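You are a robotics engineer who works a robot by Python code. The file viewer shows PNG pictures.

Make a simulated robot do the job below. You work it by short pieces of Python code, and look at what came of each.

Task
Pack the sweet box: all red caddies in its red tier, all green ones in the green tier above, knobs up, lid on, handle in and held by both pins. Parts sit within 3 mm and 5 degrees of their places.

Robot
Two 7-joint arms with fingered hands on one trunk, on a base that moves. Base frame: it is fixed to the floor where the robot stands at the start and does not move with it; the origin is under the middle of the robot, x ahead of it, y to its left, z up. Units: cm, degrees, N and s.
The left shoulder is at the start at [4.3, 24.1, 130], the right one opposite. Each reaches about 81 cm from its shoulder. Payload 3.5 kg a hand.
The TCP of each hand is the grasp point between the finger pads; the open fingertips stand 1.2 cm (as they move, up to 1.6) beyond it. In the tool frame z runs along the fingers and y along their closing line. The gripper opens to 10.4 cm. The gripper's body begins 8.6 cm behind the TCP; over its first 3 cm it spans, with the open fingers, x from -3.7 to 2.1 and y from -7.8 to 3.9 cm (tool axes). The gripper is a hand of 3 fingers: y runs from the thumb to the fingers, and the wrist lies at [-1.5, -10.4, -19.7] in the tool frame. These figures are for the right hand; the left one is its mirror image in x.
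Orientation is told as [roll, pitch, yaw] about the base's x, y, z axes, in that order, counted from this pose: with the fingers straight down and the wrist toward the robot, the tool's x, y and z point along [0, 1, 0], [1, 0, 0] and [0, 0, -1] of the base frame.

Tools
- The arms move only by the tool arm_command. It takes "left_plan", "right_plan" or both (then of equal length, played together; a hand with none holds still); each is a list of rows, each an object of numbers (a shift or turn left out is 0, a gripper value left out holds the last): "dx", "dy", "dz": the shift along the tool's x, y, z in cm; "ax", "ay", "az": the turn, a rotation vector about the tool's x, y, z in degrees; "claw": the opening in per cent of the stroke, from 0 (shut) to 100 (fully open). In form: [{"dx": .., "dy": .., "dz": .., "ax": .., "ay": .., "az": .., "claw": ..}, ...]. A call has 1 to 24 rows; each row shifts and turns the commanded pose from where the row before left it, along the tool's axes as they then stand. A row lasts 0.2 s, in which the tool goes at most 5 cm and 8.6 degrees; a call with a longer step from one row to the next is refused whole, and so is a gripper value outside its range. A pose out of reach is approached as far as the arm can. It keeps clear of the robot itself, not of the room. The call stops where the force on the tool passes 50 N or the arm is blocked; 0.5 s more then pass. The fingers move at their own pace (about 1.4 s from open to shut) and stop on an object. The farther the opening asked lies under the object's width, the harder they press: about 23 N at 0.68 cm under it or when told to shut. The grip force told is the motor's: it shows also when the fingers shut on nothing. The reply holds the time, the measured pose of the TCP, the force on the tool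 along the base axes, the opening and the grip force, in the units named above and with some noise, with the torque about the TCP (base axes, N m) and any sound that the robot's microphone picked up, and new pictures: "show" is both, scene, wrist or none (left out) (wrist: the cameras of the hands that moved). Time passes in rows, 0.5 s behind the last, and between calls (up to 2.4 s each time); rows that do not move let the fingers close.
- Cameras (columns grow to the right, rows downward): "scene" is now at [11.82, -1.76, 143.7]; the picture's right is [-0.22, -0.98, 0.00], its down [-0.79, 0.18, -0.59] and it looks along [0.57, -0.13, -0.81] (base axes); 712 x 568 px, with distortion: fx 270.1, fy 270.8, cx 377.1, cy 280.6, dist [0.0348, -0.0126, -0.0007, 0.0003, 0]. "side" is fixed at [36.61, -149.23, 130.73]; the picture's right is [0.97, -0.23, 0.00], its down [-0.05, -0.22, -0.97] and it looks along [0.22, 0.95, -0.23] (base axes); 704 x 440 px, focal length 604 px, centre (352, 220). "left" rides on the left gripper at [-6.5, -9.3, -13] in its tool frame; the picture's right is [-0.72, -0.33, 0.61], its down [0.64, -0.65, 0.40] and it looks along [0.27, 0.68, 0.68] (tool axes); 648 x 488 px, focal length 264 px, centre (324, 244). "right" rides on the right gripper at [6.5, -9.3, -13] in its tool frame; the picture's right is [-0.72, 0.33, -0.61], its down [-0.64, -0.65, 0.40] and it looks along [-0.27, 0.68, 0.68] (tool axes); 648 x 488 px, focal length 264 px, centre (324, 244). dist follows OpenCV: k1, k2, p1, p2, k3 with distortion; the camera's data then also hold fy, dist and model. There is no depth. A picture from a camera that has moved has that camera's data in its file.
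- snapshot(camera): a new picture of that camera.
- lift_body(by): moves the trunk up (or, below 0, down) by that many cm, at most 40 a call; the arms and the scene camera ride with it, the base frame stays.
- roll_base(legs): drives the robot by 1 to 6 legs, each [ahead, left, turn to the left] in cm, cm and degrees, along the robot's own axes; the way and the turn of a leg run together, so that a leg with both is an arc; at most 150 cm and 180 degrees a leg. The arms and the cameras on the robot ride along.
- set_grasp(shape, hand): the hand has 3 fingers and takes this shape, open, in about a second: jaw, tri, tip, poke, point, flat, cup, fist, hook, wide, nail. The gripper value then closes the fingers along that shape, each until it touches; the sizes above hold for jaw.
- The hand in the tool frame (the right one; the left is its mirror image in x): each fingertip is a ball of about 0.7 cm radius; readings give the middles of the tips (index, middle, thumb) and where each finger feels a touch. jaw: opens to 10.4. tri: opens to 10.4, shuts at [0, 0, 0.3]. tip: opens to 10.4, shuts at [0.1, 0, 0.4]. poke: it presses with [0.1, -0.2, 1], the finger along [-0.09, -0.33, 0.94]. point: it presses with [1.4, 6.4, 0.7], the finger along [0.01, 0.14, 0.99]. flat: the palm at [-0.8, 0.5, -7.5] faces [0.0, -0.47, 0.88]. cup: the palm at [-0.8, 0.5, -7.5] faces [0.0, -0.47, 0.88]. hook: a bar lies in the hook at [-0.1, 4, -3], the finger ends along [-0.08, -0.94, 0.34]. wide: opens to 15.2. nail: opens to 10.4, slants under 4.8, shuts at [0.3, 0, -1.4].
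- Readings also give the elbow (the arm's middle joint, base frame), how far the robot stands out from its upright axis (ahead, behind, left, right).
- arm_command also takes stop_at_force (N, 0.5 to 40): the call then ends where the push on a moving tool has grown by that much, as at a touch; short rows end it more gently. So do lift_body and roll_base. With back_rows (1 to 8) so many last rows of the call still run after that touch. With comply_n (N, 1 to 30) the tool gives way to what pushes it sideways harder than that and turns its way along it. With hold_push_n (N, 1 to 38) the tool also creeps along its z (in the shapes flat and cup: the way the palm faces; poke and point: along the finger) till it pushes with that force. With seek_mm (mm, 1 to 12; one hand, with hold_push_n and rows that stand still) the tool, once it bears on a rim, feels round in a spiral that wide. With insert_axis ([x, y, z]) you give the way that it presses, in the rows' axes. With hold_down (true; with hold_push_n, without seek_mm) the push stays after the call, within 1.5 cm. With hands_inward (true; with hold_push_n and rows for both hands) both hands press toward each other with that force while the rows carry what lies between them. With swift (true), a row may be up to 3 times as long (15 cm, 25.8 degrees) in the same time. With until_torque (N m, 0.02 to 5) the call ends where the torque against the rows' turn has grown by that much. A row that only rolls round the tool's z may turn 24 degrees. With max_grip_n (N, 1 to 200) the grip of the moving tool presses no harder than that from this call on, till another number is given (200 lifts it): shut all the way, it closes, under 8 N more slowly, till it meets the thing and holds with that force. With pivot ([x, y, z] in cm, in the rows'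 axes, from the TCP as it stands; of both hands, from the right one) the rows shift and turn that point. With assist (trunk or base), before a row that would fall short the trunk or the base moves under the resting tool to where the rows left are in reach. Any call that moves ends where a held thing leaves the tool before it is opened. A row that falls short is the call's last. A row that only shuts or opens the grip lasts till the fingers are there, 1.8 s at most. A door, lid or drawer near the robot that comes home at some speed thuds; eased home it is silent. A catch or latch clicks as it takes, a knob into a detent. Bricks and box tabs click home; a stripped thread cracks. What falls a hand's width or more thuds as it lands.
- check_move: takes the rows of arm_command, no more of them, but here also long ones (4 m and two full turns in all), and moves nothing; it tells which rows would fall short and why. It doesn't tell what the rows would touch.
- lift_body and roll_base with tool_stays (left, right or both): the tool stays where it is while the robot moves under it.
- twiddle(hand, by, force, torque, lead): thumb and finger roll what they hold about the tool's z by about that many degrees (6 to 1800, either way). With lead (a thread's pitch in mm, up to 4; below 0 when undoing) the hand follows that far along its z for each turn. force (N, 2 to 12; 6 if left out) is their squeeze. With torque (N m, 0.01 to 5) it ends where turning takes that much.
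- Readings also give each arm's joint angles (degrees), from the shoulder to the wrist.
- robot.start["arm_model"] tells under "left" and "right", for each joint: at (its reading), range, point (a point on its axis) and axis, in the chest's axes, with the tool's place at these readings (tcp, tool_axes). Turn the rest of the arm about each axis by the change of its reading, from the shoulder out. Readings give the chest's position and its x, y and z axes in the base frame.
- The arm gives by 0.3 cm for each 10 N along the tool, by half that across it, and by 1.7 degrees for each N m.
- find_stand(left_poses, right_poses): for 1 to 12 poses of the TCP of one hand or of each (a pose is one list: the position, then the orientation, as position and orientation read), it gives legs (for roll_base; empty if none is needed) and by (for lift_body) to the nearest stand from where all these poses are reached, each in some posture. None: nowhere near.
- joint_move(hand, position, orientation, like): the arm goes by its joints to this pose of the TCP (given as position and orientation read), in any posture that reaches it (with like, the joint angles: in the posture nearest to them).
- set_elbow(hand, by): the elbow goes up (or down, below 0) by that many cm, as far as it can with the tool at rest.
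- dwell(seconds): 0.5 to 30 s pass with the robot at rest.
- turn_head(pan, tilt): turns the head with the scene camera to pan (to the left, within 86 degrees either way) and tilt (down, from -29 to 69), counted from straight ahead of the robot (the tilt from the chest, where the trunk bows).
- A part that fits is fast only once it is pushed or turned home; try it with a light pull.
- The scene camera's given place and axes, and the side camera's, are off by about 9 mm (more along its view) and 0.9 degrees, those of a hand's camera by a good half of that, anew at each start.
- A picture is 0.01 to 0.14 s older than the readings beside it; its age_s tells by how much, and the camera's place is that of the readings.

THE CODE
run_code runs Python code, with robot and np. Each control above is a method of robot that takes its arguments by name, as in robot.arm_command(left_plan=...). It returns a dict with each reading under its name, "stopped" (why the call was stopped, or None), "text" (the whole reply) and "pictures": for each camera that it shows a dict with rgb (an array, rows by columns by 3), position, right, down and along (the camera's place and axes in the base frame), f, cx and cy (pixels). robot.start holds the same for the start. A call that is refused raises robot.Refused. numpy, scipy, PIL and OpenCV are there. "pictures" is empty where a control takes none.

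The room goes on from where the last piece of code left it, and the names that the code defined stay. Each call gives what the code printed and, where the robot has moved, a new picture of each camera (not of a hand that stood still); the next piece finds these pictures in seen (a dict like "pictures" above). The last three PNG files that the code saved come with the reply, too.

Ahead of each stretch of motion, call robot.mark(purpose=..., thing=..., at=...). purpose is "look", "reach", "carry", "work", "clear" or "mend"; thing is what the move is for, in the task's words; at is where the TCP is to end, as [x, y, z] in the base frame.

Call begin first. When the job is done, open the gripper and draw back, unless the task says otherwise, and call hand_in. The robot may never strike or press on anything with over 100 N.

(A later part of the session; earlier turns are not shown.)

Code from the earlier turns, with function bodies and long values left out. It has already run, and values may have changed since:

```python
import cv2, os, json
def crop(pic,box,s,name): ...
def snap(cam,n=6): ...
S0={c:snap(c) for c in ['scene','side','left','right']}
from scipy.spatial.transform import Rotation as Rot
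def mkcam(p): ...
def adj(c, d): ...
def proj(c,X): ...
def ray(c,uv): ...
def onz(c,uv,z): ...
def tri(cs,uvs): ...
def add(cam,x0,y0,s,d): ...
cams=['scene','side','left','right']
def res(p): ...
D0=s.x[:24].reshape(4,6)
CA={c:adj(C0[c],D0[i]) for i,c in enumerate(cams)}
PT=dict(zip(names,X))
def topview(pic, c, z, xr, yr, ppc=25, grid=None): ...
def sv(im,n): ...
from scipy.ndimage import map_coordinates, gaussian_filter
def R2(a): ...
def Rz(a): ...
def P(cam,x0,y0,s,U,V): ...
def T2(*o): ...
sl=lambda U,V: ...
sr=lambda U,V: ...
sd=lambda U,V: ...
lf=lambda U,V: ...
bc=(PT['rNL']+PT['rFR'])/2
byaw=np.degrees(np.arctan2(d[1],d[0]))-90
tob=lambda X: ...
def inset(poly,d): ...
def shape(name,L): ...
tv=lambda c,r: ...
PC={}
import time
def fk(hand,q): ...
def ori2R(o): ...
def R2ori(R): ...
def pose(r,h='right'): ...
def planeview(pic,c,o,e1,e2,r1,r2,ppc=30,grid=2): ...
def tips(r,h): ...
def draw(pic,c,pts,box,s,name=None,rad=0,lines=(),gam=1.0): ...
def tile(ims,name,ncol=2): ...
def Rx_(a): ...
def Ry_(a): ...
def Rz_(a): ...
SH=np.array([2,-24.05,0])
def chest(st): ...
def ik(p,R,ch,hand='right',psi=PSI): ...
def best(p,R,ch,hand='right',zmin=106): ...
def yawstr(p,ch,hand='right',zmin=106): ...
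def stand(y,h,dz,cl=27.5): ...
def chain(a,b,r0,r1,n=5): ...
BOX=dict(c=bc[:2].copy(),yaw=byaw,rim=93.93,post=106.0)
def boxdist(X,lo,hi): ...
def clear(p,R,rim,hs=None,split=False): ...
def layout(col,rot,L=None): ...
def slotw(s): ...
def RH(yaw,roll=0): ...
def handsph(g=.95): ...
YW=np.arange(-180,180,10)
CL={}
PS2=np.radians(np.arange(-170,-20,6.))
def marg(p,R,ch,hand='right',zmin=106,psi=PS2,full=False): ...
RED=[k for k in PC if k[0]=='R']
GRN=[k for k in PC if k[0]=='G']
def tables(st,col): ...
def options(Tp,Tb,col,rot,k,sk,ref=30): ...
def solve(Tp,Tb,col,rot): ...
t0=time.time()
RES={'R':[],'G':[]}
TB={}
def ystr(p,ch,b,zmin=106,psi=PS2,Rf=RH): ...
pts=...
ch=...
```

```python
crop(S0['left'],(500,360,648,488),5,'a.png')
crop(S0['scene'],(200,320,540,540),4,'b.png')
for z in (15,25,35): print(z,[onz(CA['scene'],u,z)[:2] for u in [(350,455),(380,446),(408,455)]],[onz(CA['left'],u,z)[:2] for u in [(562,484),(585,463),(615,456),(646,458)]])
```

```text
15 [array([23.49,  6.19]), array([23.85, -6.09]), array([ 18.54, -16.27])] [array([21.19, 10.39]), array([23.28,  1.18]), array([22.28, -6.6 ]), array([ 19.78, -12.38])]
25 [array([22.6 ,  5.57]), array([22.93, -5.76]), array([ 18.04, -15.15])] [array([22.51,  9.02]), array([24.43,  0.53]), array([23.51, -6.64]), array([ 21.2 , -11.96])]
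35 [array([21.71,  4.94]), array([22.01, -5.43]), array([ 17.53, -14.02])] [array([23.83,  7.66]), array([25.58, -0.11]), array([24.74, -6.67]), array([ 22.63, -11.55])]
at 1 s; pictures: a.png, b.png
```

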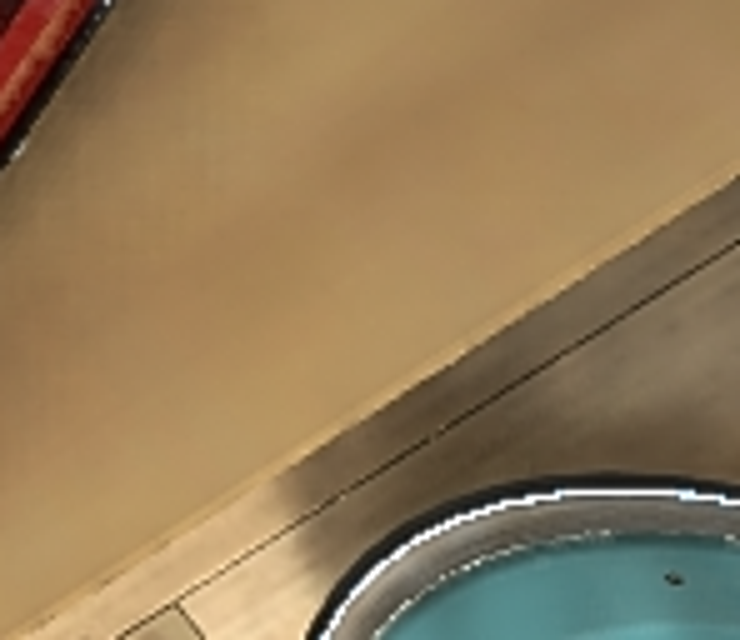

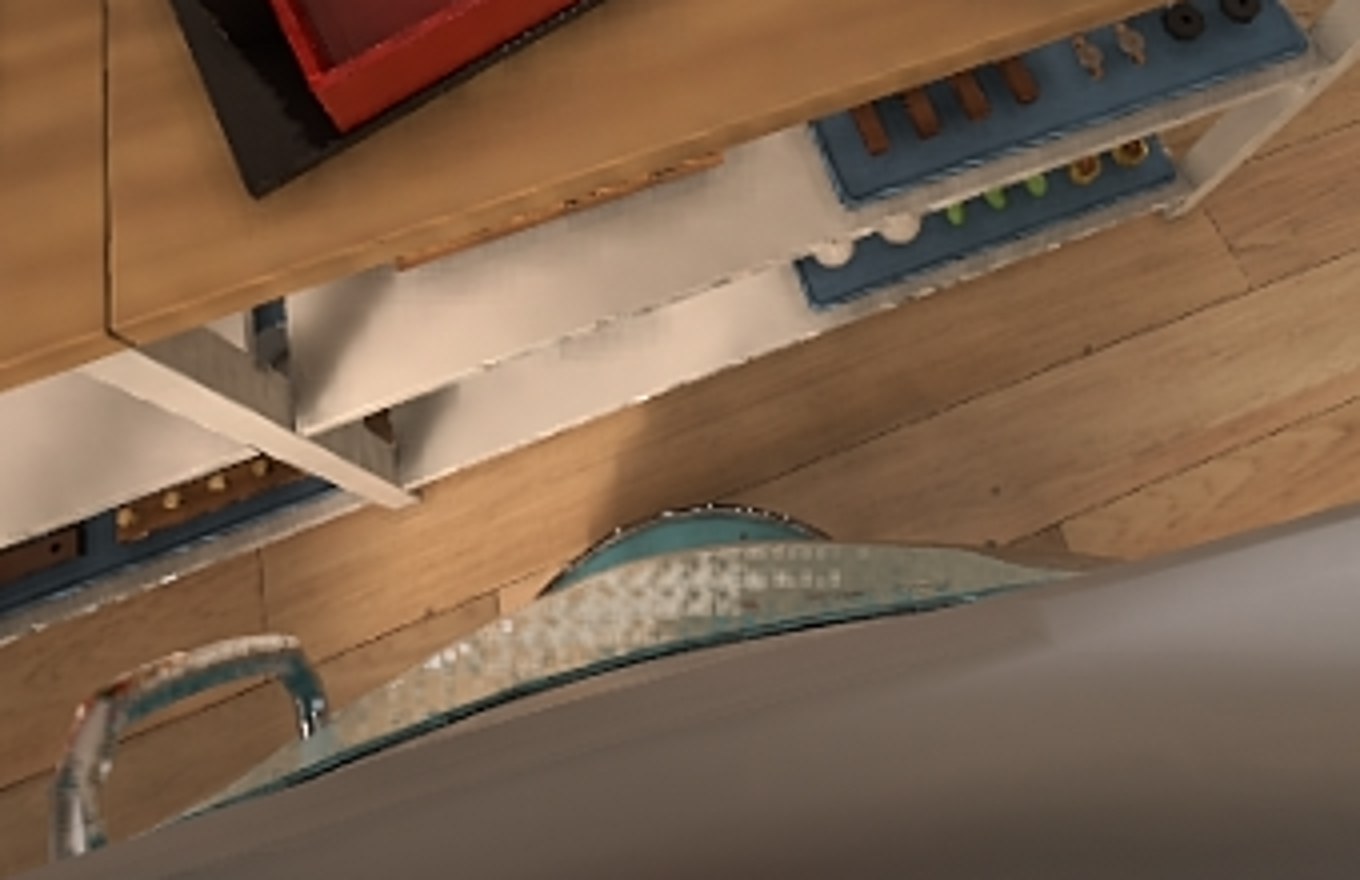

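```python
def leg(cur,tgt):
    d=R2(-cur[2])@(np.array(tgt[:2])-cur[:2]); th=np.radians(tgt[2]-cur[2])
    s,c=(np.sin(th)/th,(1-np.cos(th))/th) if abs(th)>1e-6 else (1,0)
    a=np.linalg.solve([[s,-c],[c,s]],d); return [float(a[0]),float(a[1]),float(tgt[2]-cur[2])]
ST=stand(-18,25,0,26.5); print(ST,leg(np.zeros(3),ST))
robot.mark(purpose='reach',thing='red caddy',at=[54.5,-39.3,114.3])
r=robot.roll_base(legs=[leg(np.zeros(3),ST)]); print(r['text'])
S2={c:snap(c,6) for c in ['scene','side','right','left']}; r2=r
```

```text
(np.float64(8.545226135251127), -18, 25, 0) [4.482228963588294, -19.57779001433219, 25.0]
clock: 2.9
left_position: [51.57, 1.28, 130.13]
left_orientation: [0.1, 0.1, 24.6]
left_force: [-0.2, 0.2, -0.2]
left_ft_torque: [0.0, -0.03, 0.01]
left_opening: 10.38
left_grip_force: 0.1
left_shape: jaw
left_fingertips: [[-0.66, 5.74, 0.27], [1.1, 5.86, 0.41], [-0.06, -5.81, 0.21]]
left_joint angles: [100.1, 5.6, -58.4, 91.8, 57.0, -115.2, 69.9]
left_elbow: [29.36, 18.41, 135.0]
right_position: [54.6, -39.7, 114.22]
right_orientation: [0.0, 0.0, 24.6]
right_force: [-0.2, -0.4, 0.2]
right_ft_torque: [0.04, 0.01, -0.01]
right_opening: 10.43
right_grip_force: 0.0
right_shape: tip
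right_fingertips: [[0.03, 5.86, 0.22], [-0.93, -0.44, -4.74], [0.01, -6.03, 0.2]]
right_joint angles: [12.0, 145.5, -34.5, 141.2, 61.9, -8.9, 71.7]
right_elbow: [28.83, -55.11, 154.19]
trunk travel left (down, up): [-39.6, 35.8]
robot x, y, heading: [8.59, -17.95, 24.9]
stands out: [54.9, 24.0, 31.0, 49.8]
chest position: [10.51, -17.18, 130.2]
chest axes: [[0.9077, 0.4148, -0.0641], [-0.4156, 0.9095, 0.0006], [0.0585, 0.0261, 0.9979]]
head pan, tilt: [-12.6, 54.2]
at 3 s; pictures: scene, right, left, side
```

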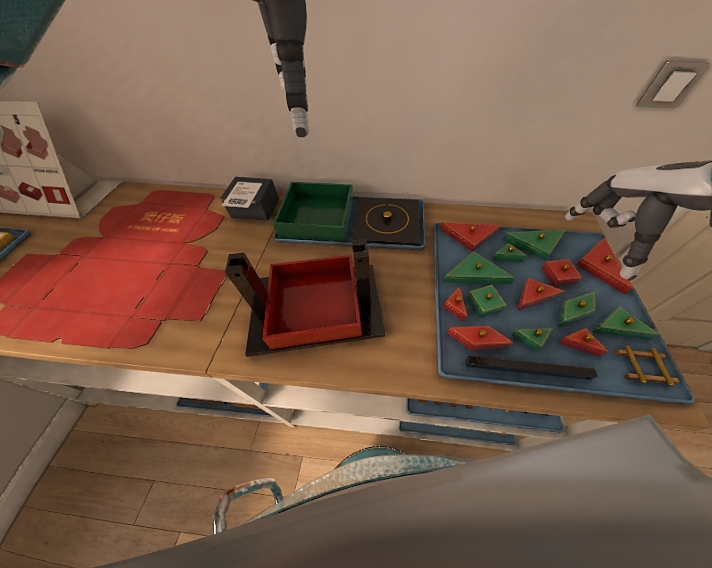

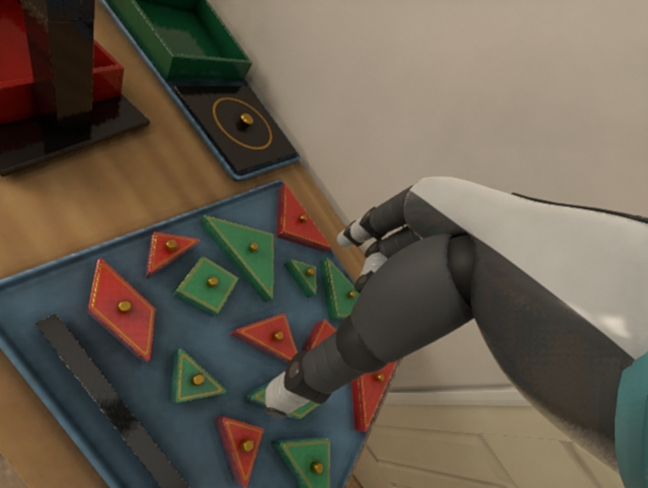

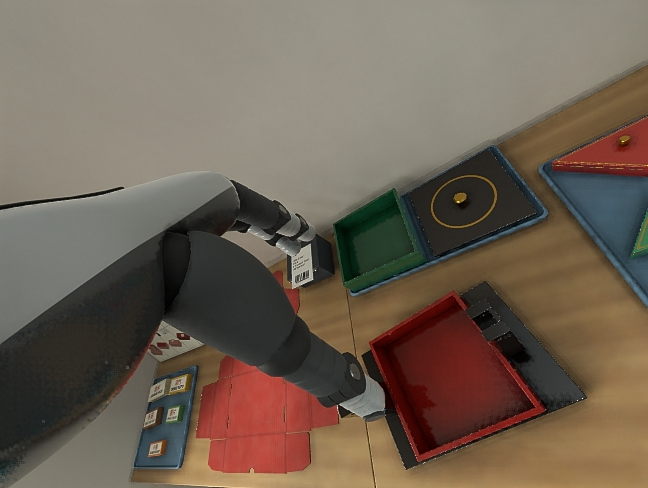

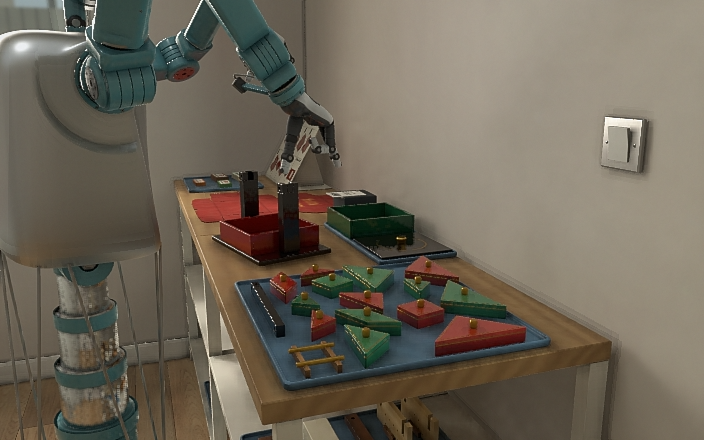

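```python
crop(S2['side'],(215,30,355,185),7,'a.png')
crop(S2['right'],(70,170,350,488),4,'b.png')
crop(S2['left'],(330,270,600,480),5,'c.png')
for c in S2: print(c,S2[c]['position'],S2[c]['along'],S2[c]['right'])
print(robot.snapshot(camera='right')['text'])
for h in ('right','left'):
  for S,r in ((S0,robot.start),(S2,r2)):
    p,R=pose(r,h); c=mkcam(S[h]); print(h,R.T@(c['t']-p),np.round((R.T@c['R']).T.ravel(),4).tolist())
```

```text
scene [ 19.98 -14.7  143.69] [ 0.57  0.12 -0.81] [ 0.21 -0.98 -0.  ]
side [  36.61 -149.23  130.73] [ 0.22  0.95 -0.23] [ 0.97 -0.23  0.  ]
right [ 43.46 -37.66 127.19] [ 0.73  0.04 -0.68] [ 0.6  -0.52  0.61]
left [ 45.96  -8.48 143.04] [ 0.51  0.53 -0.68] [ 0.   -0.79 -0.62]
taken
right [  6.61  -9.13 -12.99] [-0.7192, 0.3266, -0.6132, -0.6407, -0.6531, 0.4036, -0.2687, 0.6832, 0.679]
right [  6.49  -9.28 -12.97] [-0.7196, 0.3272, -0.6124, -0.6404, -0.6536, 0.4033, -0.2683, 0.6824, 0.6799]
left [ -6.65  -9.43 -13.  ] [-0.719, -0.3281, 0.6127, 0.641, -0.6537, 0.4023, 0.2685, 0.682, 0.6803]
left [ -6.52  -9.19 -12.91] [-0.7187, -0.3249, 0.6148, 0.6413, -0.6515, 0.4053, 0.2688, 0.6856, 0.6766]
at 3 s; pictures: a.png, b.png, c.png
```

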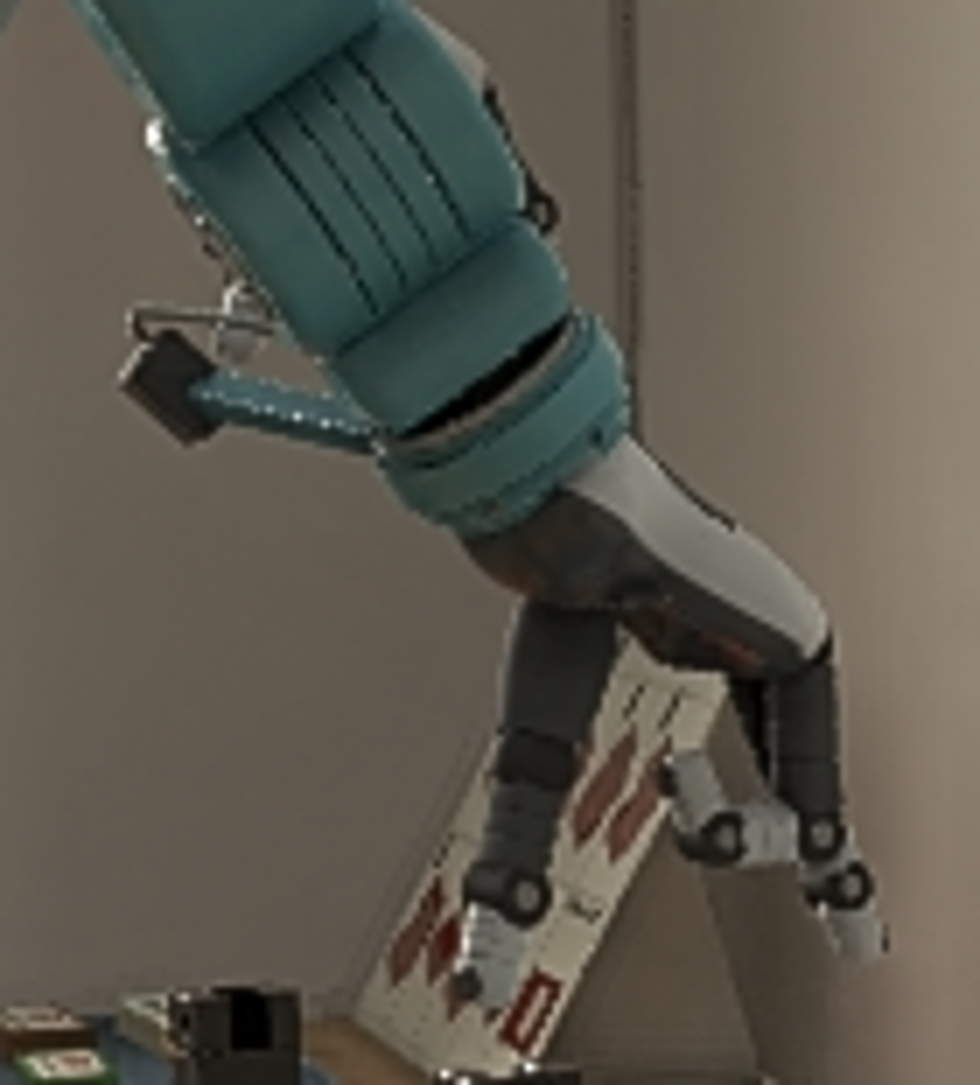

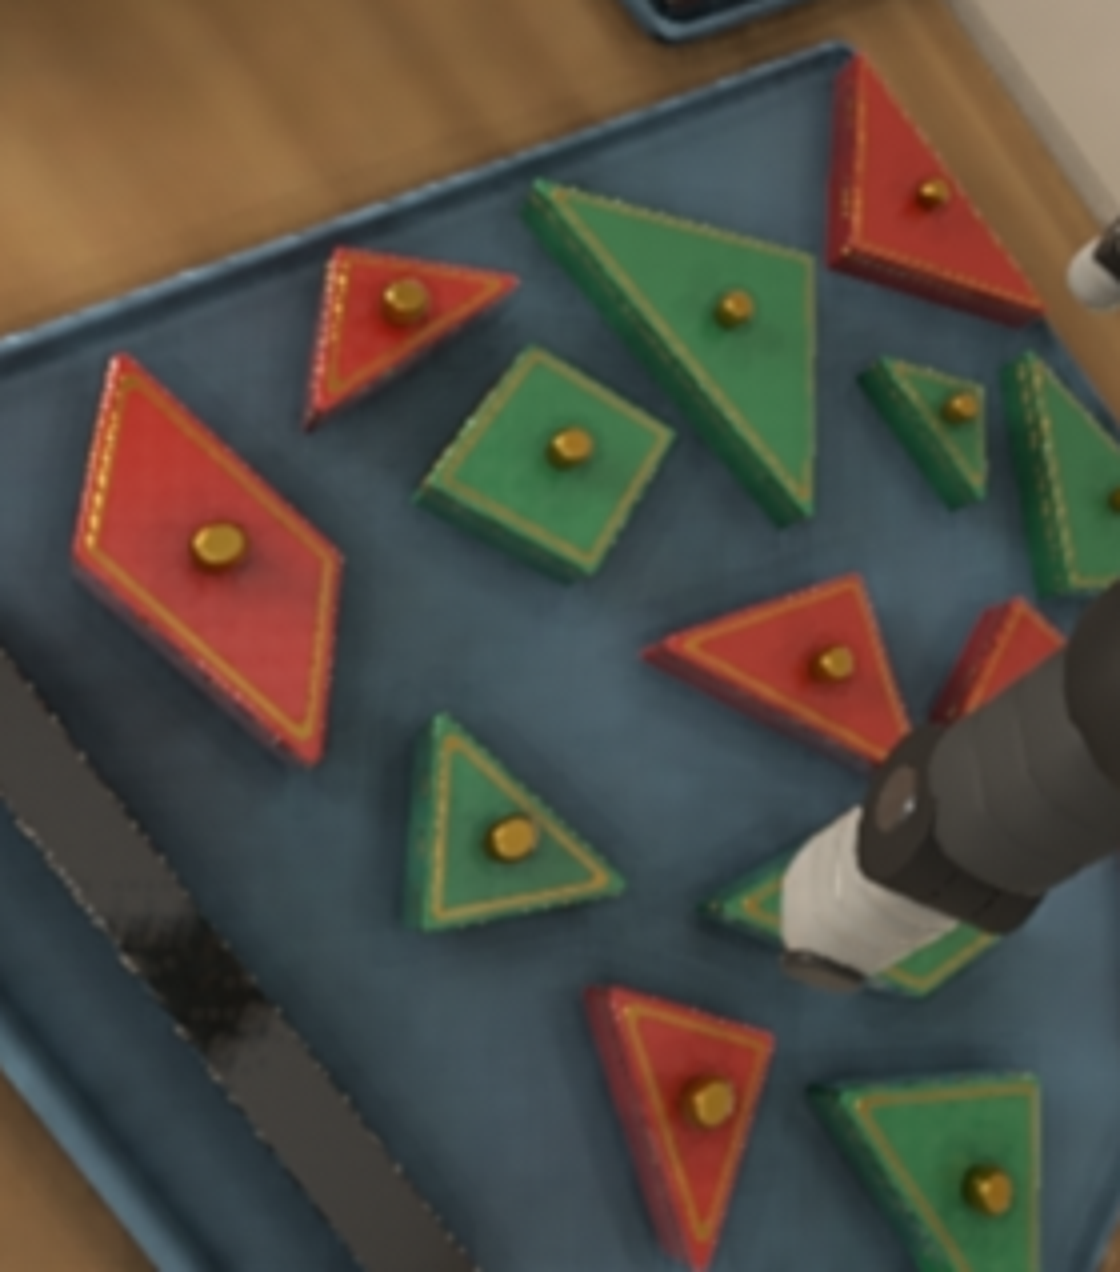

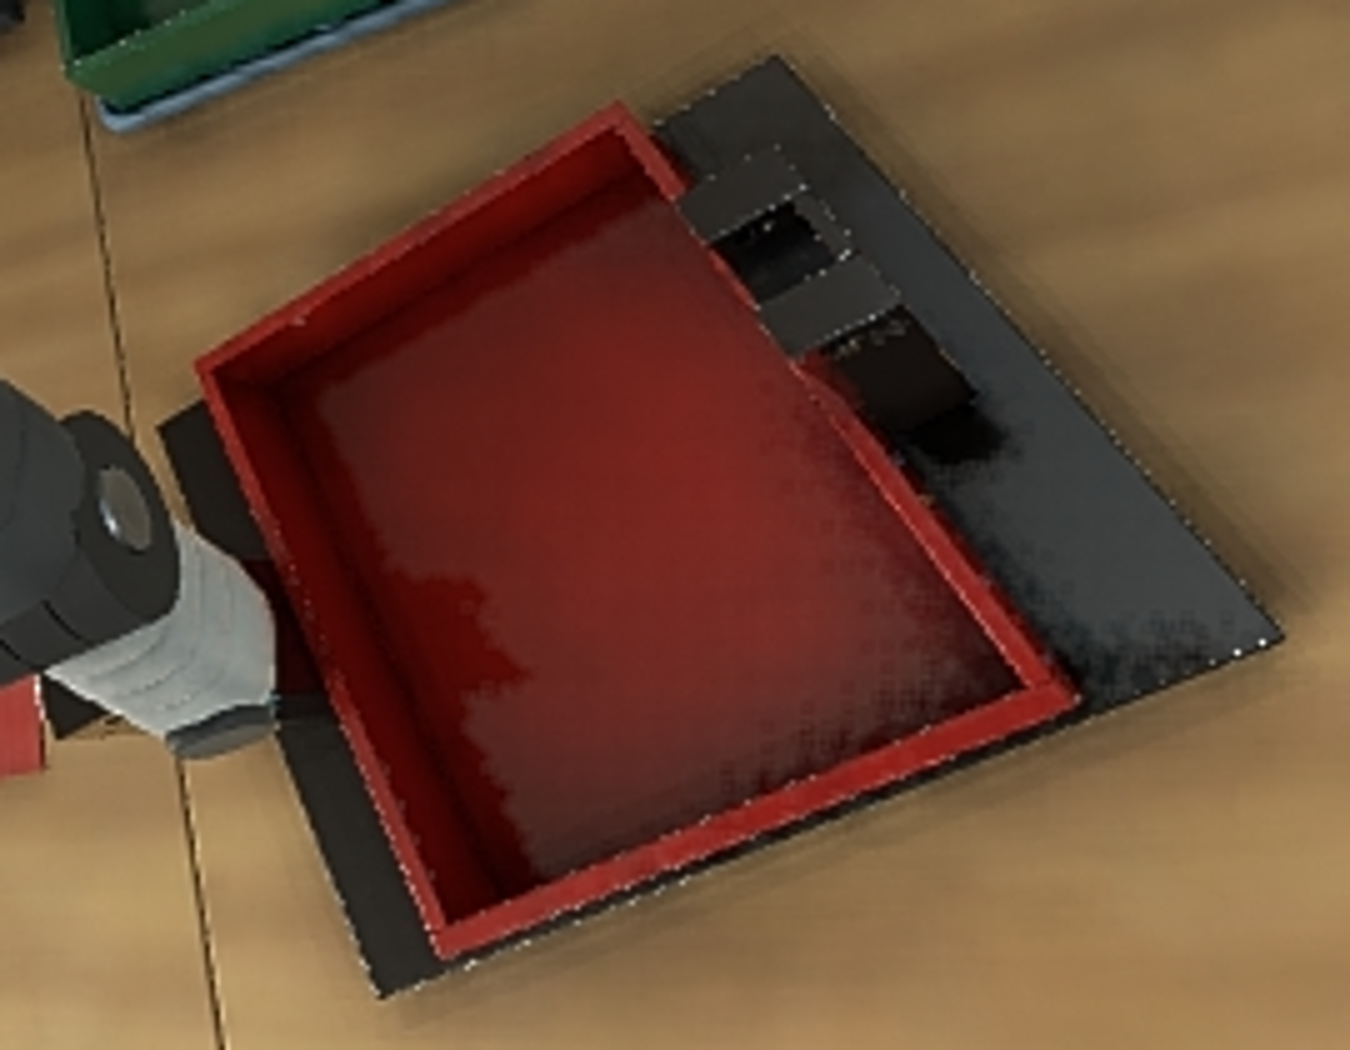

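```python
r=robot.dwell(seconds=0.5); print(r['text'])
for h in ('right','left'):
    q=robot.snapshot(camera=h); print(q.keys())
    p,R=pose(r,h); c=mkcam(q['pictures'][h]); print(h,c['t'],R.T@(c['t']-p),np.round((R.T@c['R']).T.ravel(),4).tolist())
    ch=(np.array(r['chest position']),np.array(r['chest axes']).T); pp,RR,_,_=fk(h,r[h+'_joint angles']); print('fk',ch[0]+ch[1]@pp,p)
```

```text
clock: 3.4
left_position: [51.53, 1.3, 130.14]
left_orientation: [0.0, 0.0, 24.6]
left_force: [0.1, -0.3, 0.7]
left_mean force: [0.14, 0.26, 0.25]
left_ft_torque: [0.01, 0.01, 0.04]
left_opening: 10.38
left_grip_force: 0.2
left_shape: jaw
left_fingertips: [[-0.66, 5.74, 0.27], [1.1, 5.86, 0.41], [-0.06, -5.81, 0.21]]
left_joint angles: [100.1, 5.6, -58.4, 91.8, 57.0, -115.2, 69.9]
left_elbow: [29.36, 18.41, 135.0]
right_position: [54.59, -39.68, 114.26]
right_orientation: [0.0, 0.0, 24.6]
right_force: [0.7, 0.7, 0.0]
right_mean force: [-0.4, 0.43, -0.11]
right_ft_torque: [-0.02, -0.01, -0.03]
right_opening: 10.43
right_grip_force: 0.0
right_shape: tip
right_fingertips: [[0.03, 5.86, 0.22], [-0.93, -0.44, -4.74], [0.01, -6.03, 0.2]]
right_joint angles: [12.0, 145.5, -34.5, 141.2, 61.9, -8.9, 71.7]
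right_elbow: [28.98, -55.3, 154.15]
trunk travel left (down, up): [-39.6, 35.8]
robot x, y, heading: [8.61, -17.99, 24.9]
stands out: [54.9, 24.0, 31.1, 49.7]
chest position: [10.48, -17.17, 130.2]
chest axes: [[0.9075, 0.4151, -0.0638], [-0.416, 0.9094, 0.0001], [0.0581, 0.0265, 0.998]]
head pan, tilt: [-12.6, 54.2]
dict_keys(['stopped', 'text', 'taken', 'pictures'])
right [ 43.44 -37.64 127.22] [  6.5   -9.29 -12.96] [-0.7192, 0.3272, -0.6129, -0.6409, -0.6532, 0.4033, -0.2684, 0.6829, 0.6795]
fk [ 54.51 -39.74 114.25] [ 54.59 -39.68 114.26]
dict_keys(['stopped', 'text', 'taken', 'pictures'])
left [ 45.92  -8.45 143.06] [ -6.53  -9.16 -12.92] [-0.718, -0.3256, 0.6152, 0.6416, -0.6524, 0.4035, 0.27, 0.6844, 0.6773]
fk [ 51.54   1.18 130.25] [ 51.53   1.3  130.14]
at 3 s; pictures: scene, side
```

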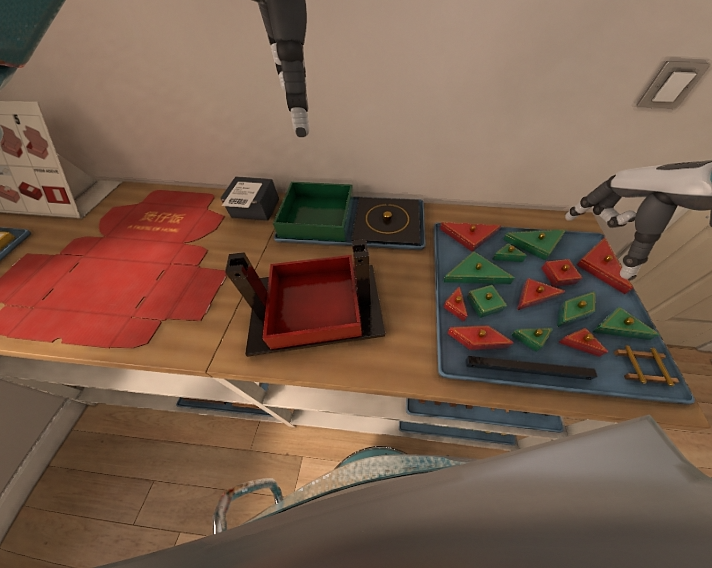

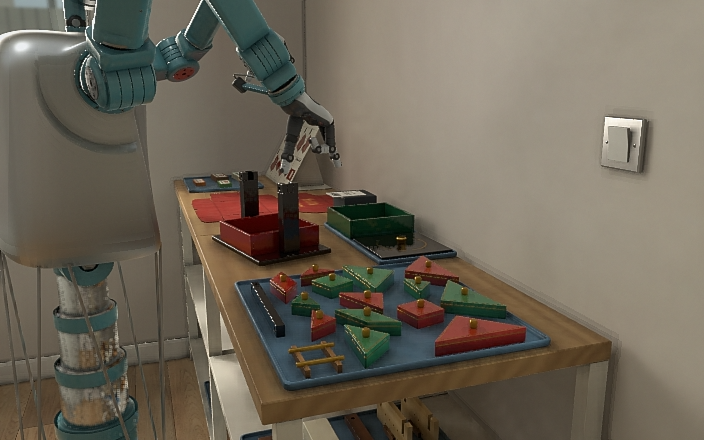

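```python
import copy
from scipy.ndimage import binary_dilation
def lin(im): return (im/255.)**2.2
class View:
    def __init__(s,pic,cam,r=None):
        s.pic=pic; s.cam=cam; s.c0=mkcam(pic); s.r=r; f=pic.get('rgbf',pic['rgb']).astype(np.float32)
        s.f=gaussian_filter(f,(.5,.5,0)) if cam!='right' else f
        s.mask=np.zeros(f.shape[:2],bool)
        mx=f.max(-1); sat=(mx-f.min(-1))/(mx+8); s.gray=sat<.25
    def samp(s,uv): return np.stack([map_coordinates(s.f[...,k],[uv[...,1]-.5,uv[...,0]-.5],order=1,mode='nearest') for k in range(3)],-1)
VW={}
def camof(v,p): 
    c=adj(VW[v].c0,p['m_'+VW[v].cam]); return adj(c,p['v_'+v]) if 'v_'+v in p else c
def ring(poly,z): P3=np.c_[poly,np.full(len(poly),z)]; return np.stack([P3,np.roll(P3,-1,0)],1)
def rect(a,b,c,d): return np.array([[a,c],[b,c],[b,d],[a,d]],float)
def prism_segs(poly,z0,z1):
    t=ring(poly,z1); b=ring(poly,z0); return np.r_[t,b,np.stack([t[:,0],b[:,0]],1)]
def frame(q):
    # x,y,z,yaw,tiltx,tilty
    return Rot.from_rotvec(np.radians([q[4],q[5],0])).as_matrix()@Rz(q[3]),np.array(q[:3])
def oframe(o,p):
    q=p[o]
    if len(q)==3: q=[q[0],q[1],p[ZREF.get(o,'ztray')][0],q[2],0,0]
    elif len(q)==4: q=[*q,0,0]
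    return frame(q)
ZREF={}
def local(o,p):
    """returns prisms [(poly,z0,z1)], extra segs, kinds ; origin on the top face"""
    if o[0] in 'RG':
        L,d,dg,H=p['dim']; sh=shape(o,L)
        return [(inset(sh,d),-H,0)],ring(inset(sh,dg),0),'gold'
    if o.startswith('tier'):
        a,b,H,_=p['tdim']
        return [(rect(-a,a,-a,a),-H,0)],ring(rect(-b,b,-b,b),0),'edge'
    if o=='stand':
        hu,v0,v1,zp,bu,bv,zb=p['sdim']
        return [(rect(-hu,hu,v0,v1),zb,zp),(rect(-hu,hu,-v1,-v0),zb,zp),(rect(-bu,bu,-bv,bv),zb-.8,zb)],np.zeros((0,2,3)),'edge'
    return LOCALX[o.split('_')[0]](p)
LOCALX={}
def fr(o,p): return oframe('tierR' if o=='stand' else o,p)
def segs(o,p):
    pr,ex,kind=local(o,p); R,t=fr(o,p); S=np.concatenate([prism_segs(*x) for x in pr]+[ex]); return S@R.T+t
def solids(o,p):
    pr,_,_=local(o,p); R,t=fr(o,p); pr=list(pr)
    if o[0] in 'RG': a=np.radians(np.arange(0,360,45)); pr.append((.85*np.c_[np.cos(a),np.sin(a)],0,1.45))
    if o.startswith('tier'):
        a,b,H,_=p['tdim']; pr=[(rect(b,a,-a,a),-H,0),(rect(-a,-b,-a,a),-H,0),(rect(-a,a,b,a),-H,0),(rect(-a,a,-a,-b),-H,0),(rect(-a,a,-a,a),-H,-H+.4)]
    out=[]
    for poly,z0,z1 in pr:
        e=np.roll(poly,-1,0)-poly; n=np.c_[e[:,1],-e[:,0]]; n/=np.linalg.norm(n,axis=1)[:,None]
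        N=np.r_[np.c_[n,np.zeros(len(n))],[[0,0,1],[0,0,-1]]]; d=np.r_[(n*poly).sum(1),z1,-z0]
        N=N@R.T; out.append((N,d+N@t))
    return out
def hidden(X,eye,sol,eps=.03):
    D=eye-X; h=np.zeros(len(X),bool)
    for N,d in sol:
        a=D@N.T; b=(d-eps)-X@N.T
        with np.errstate(divide='ignore',invalid='ignore'): t=b/a
        lo=np.where(a<0,t,0).max(1).clip(0); hi=np.where(a>0,t,1).min(1).clip(None,1); h|=lo<hi
    return h
def seginfo(o,p,eye):
    pr,ex,kind=local(o,p); R,t=fr(o,p); e=R.T@(eye-t); k=[]
    for poly,z0,z1 in pr:
        ed=np.roll(poly,-1,0)-poly; n=np.c_[ed[:,1],-ed[:,0]]; f=((e[:2]-poly)*n).sum(1)>0; top=e[2]>z1
        k+=['sil' if a!=top else ('crease' if a else 'no') for a in f]+['bot' if a else 'no' for a in f]+['sil' if a!=b else 'no' for a,b in zip(f,np.roll(f,1))]
    return k+[kind]*len(ex)
def colour(f):
    s=f.sum(-1)+30; return np.stack([(f[...,0]-f[...,1])/s*3,(f[...,1]-f[...,2])/s*3,np.log(s)*.8],-1)
def measure(v,objs,p,w=3.,kinds=('gold','sil','bot','edge'),step=3.,allobjs=None):
    V=VW[v]; c=camof(v,p); sol=[s for o in (allobjs or objs) for s in solids(o,p)]; out=[]; Hh,Ww=V.mask.shape
    tt=np.arange(-w-1.5,w+1.51,.25)
    for o in objs:
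        S=segs(o,p); I=[];T=[];K=[]
        for i,(sg,k) in enumerate(zip(S,seginfo(o,p,c['t']))):
            if k not in kinds or ((sg-c['t'])@c['R'][:,2]).min()<3: continue
            uv=proj(c,sg); l=np.linalg.norm(uv[1]-uv[0])
            if l<8 or l>2000: continue
            m=max(3.5/l,.35/np.linalg.norm(sg[1]-sg[0])*(2 if k=='gold' else 1))
            t=np.arange(m,1-m,step/l); I+=[i]*len(t); T+=list(t); K+=[k]*len(t)
        if not I: continue
        I=np.array(I);T=np.array(T);K=np.array(K); X=S[I,0]+(S[I,1]-S[I,0])*T[:,None]; uv=proj(c,X)
        d=proj(c,X+(S[I,1]-S[I,0])*.01)-uv; n=np.c_[-d[:,1],d[:,0]]/np.linalg.norm(d,axis=1)[:,None]
        ok=(uv[:,0]>w+3)&(uv[:,0]<Ww-w-3)&(uv[:,1]>w+3)&(uv[:,1]<Hh-w-3)&~hidden(X,c['t'],sol)
        if not ok.any(): continue
        I,T,K,X,uv,n=[a[ok] for a in (I,T,K,X,uv,n)]
        tg=np.c_[n[:,1],-n[:,0]]; U=uv[:,None]+tt[None,:,None]*n[:,None]
        f=(V.samp(U)+V.samp(U+tg[:,None])+V.samp(U-tg[:,None]))/3
        mk=V.mask[U[...,1].astype(int).clip(0,Hh-1),U[...,0].astype(int).clip(0,Ww-1)].any(1)
        col=colour(f); g=np.linalg.norm(col[:,5:-1]-col[:,1:-5],axis=-1)[:,3:-3]; g=np.linalg.norm(col[:,8:-4]-col[:,4:-8],axis=-1)
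        gold=K=='gold'
        if gold.any():
            a=(f[...,1]-f[...,2]*.6) if o[0]=='R' else (f[...,0]-f[...,2]*.6)
            a=a/(f.sum(-1).mean(1,keepdims=True)/3+5); rg=a[:,6:-6]-.5*(a[:,12:]+a[:,:-12]); g=np.where(gold[:,None],rg,g)
        t0=tt[6:-6]; j=(g*np.exp(-.5*(t0/(w*1.1))**2)).argmax(1); ok=(j>0)&(j<len(t0)-1)&~mk; j=j.clip(1,len(t0)-2); ar=np.arange(len(j))
        a,b,c_=g[ar,j-1],g[ar,j],g[ar,j+1]; ok&=(b>=a-1e-3)&(b>=c_-1e-3)&(b>np.where(gold,.035,.07))
        off=t0[j]+.25*np.clip(.5*(a-c_)/(a-2*b+c_-1e-9),-1,1)
        if gold.any():
            # the line must be resolved from the rim
            R,t=fr(o,p); e=S[I,1]-S[I,0]; nn=np.cross(R[:,2],e); nn/=np.linalg.norm(nn,axis=1)[:,None]+1e-9
            px=np.abs(((proj(c,X+nn*.35)-uv)*n).sum(1)); ok&=~gold|(px>1.7)
        if ok.any(): out.append(dict(v=v,o=o,I=I[ok],T=T[ok],K=K[ok],uv=(uv+off[:,None]*n)[ok],n=n[ok],sig=np.where(gold,.25,.6)[ok]))
    return out
def resid(M,p):
    cs={};ss={};r=[]
    for m in M:
        if m['v'] not in cs: cs[m['v']]=camof(m['v'],p)
        if m['o'] not in ss: ss[m['o']]=segs(m['o'],p)
        S=ss[m['o']]; X=S[m['I'],0]+(S[m['I'],1]-S[m['I'],0])*m['T'][:,None]
        r.append(((proj(cs[m['v']],X)-m['uv'])*m['n']).sum(1))
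    return r
def deps(m):
    o=m['o']; return {o,'m_'+VW[m['v']].cam,'v_'+m['v'],ZREF.get(o,'ztray')}|({'dim'} if o[0] in 'RG' else {'tdim','sdim','tierR','xdim','hdim','pdim','ldim'})
def fit(M,p,free,its=6,infl=2.0):
    """free: name -> (prior mean or None, sigma array)"""
    p=copy.deepcopy(p); keys=list(free); mu={k:(p[k].copy() if free[k][0] is None else np.array(free[k][0],float)) for k in keys}
    sg={k:np.broadcast_to(np.array(free[k][1],float),p[k].shape) for k in keys}
    idx=[(k,i) for k in keys for i in range(len(p[k])) if sg[k][i]>0]; off=np.cumsum([0]+[len(m['I']) for m in M]); S=np.concatenate([m['sig'] for m in M])
    sub={k:[j for j,m in enumerate(M) if k in deps(m)] for k in keys}
    for it in range(its):
        r0=resid(M,p); r=np.concatenate(r0)
        if it%3==0:
            J=np.zeros((len(r),len(idx)))
            for a,(k,i) in enumerate(idx):
                p[k][i]+=1e-3
                for j,x in zip(sub[k],resid([M[j] for j in sub[k]],p)): J[off[j]:off[j+1],a]=(x-r0[j])/1e-3
                p[k][i]-=1e-3
        sc=max(1.5,4*.6**it); W=1/(1+(r/S/sc)**2)/(S*infl)**2
        pw=np.array([1/sg[k][i]**2 for k,i in idx]); pr=np.array([p[k][i]-mu[k][i] for k,i in idx])
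        A=J.T@(J*W[:,None])+np.diag(pw); dx=-np.linalg.solve(A,J.T@(W*r)+pw*pr)
        for (k,i),d in zip(idx,dx): p[k][i]+=d
    sd=np.sqrt(np.diag(np.linalg.inv(A))); SD={k:np.zeros(len(p[k])) for k in keys}
    for (k,i),d in zip(idx,sd): SD[k][i]=d
    return p,SD
def stats(M,p):
    r=resid(M,p); d={}
    for m,x in zip(M,r):
        for k in set(m['K']): d.setdefault((m['v'],'gold' if k=='gold' else 'edge'),[]).append(x[m['K']==k])
    return ' '.join('%s/%s:%d,%.2f'%(*k,len(np.concatenate(x)),np.median(np.abs(np.concatenate(x)))) for k,x in sorted(d.items()))
def overlay(v,objs,p,box=None,s=4,name=None,M=None,gam=.8,kinds=('gold','sil','bot','edge','crease')):
    c=camof(v,p); sol=[x for o in objs for x in solids(o,p)]; X=[]
    for o in objs:
        for sg,k in zip(segs(o,p),seginfo(o,p,c['t'])):
            if k in kinds and ((sg-c['t'])@c['R'][:,2]).min()>3:
                n=int(min(400,np.linalg.norm(np.diff(proj(c,sg),axis=0))*s/7))+2; X.append(sg[0]+(sg[1]-sg[0])*np.linspace(0,1,n)[:,None])
    X=np.concatenate(X); X=X[~hidden(X,c['t'],sol)]; uv=proj(c,X); Hh,Ww=VW[v].mask.shape
    if box is None: box=(int(max(0,uv[:,0].min()-8)),int(max(0,uv[:,1].min()-8)),int(min(Ww,uv[:,0].max()+8)),int(min(Hh,uv[:,1].max()+8)))
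    im=draw(VW[v].pic,c,[],box,s,gam=gam)
    for u in (uv-box[:2])*s-.5:
        if abs(u).max()<1e4: cv2.circle(im,(int(u[0]*16),int(u[1]*16)),14,(0,255,255),-1,cv2.LINE_AA,4)
    if name: sv(im,name)
    return im
def graymask(V,poly=None):
    m=binary_dilation(V.gray,iterations=1)
    if poly is not None:
        k=np.zeros(m.shape,np.uint8); cv2.fillPoly(k,[np.array(poly,np.int32)],1); m&=k>0
    V.mask=m
for t,S in (('0',S0),('2',S2)):
    for c in S:
        if (c,t)!=('side','2'): VW[c+t]=View(S[c],c)
RPOLY=[(648,190),(420,165),(325,225),(335,300),(255,385),(260,430),(320,425),(470,335),(520,400),(610,488),(648,488)]
for v in ('right0','right2'): graymask(VW[v],RPOLY)
for v in ('left0','left2'): graymask(VW[v],[(0,190),(230,160),(325,225),(320,300),(395,385),(392,430),(330,425),(170,335),(0,488)])
graymask(VW['scene2'],[(712,150),(560,200),(610,290),(712,290)])
p={k:np.array(v) for k,v in PC.items()}
p.update(dim=np.array([17.6,.19,.55,2.6]),ztray=np.array([90.3]),tdim=np.array([9.57,8.85,5.26,0]),tierR=np.r_[bc,byaw],sdim=np.array([2.1,9.9,12.6,12.07,10.2,14.5,-5.26]))
gc=(PT['gNL']+PT['gFR'])/2; p['tierG']=np.r_[gc,8.0]
for i,c in enumerate(cams): p['m_'+c]=D0[i].copy()
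for v in VW: 
    if VW[v].cam!='side': p['v_'+v]=np.zeros(6)
OBJ=list(PC)+['tierR','stand','tierG']
overlay('right2',OBJ,p,(0,0,400,488),3,'a.png'); overlay('left2',OBJ,p,(320,100,648,488),3,'b.png'); overlay('scene2',OBJ,p,(220,170,680,400),3,'c.png');
```

```text
at 3 s; pictures: a.png, b.png, c.png
```

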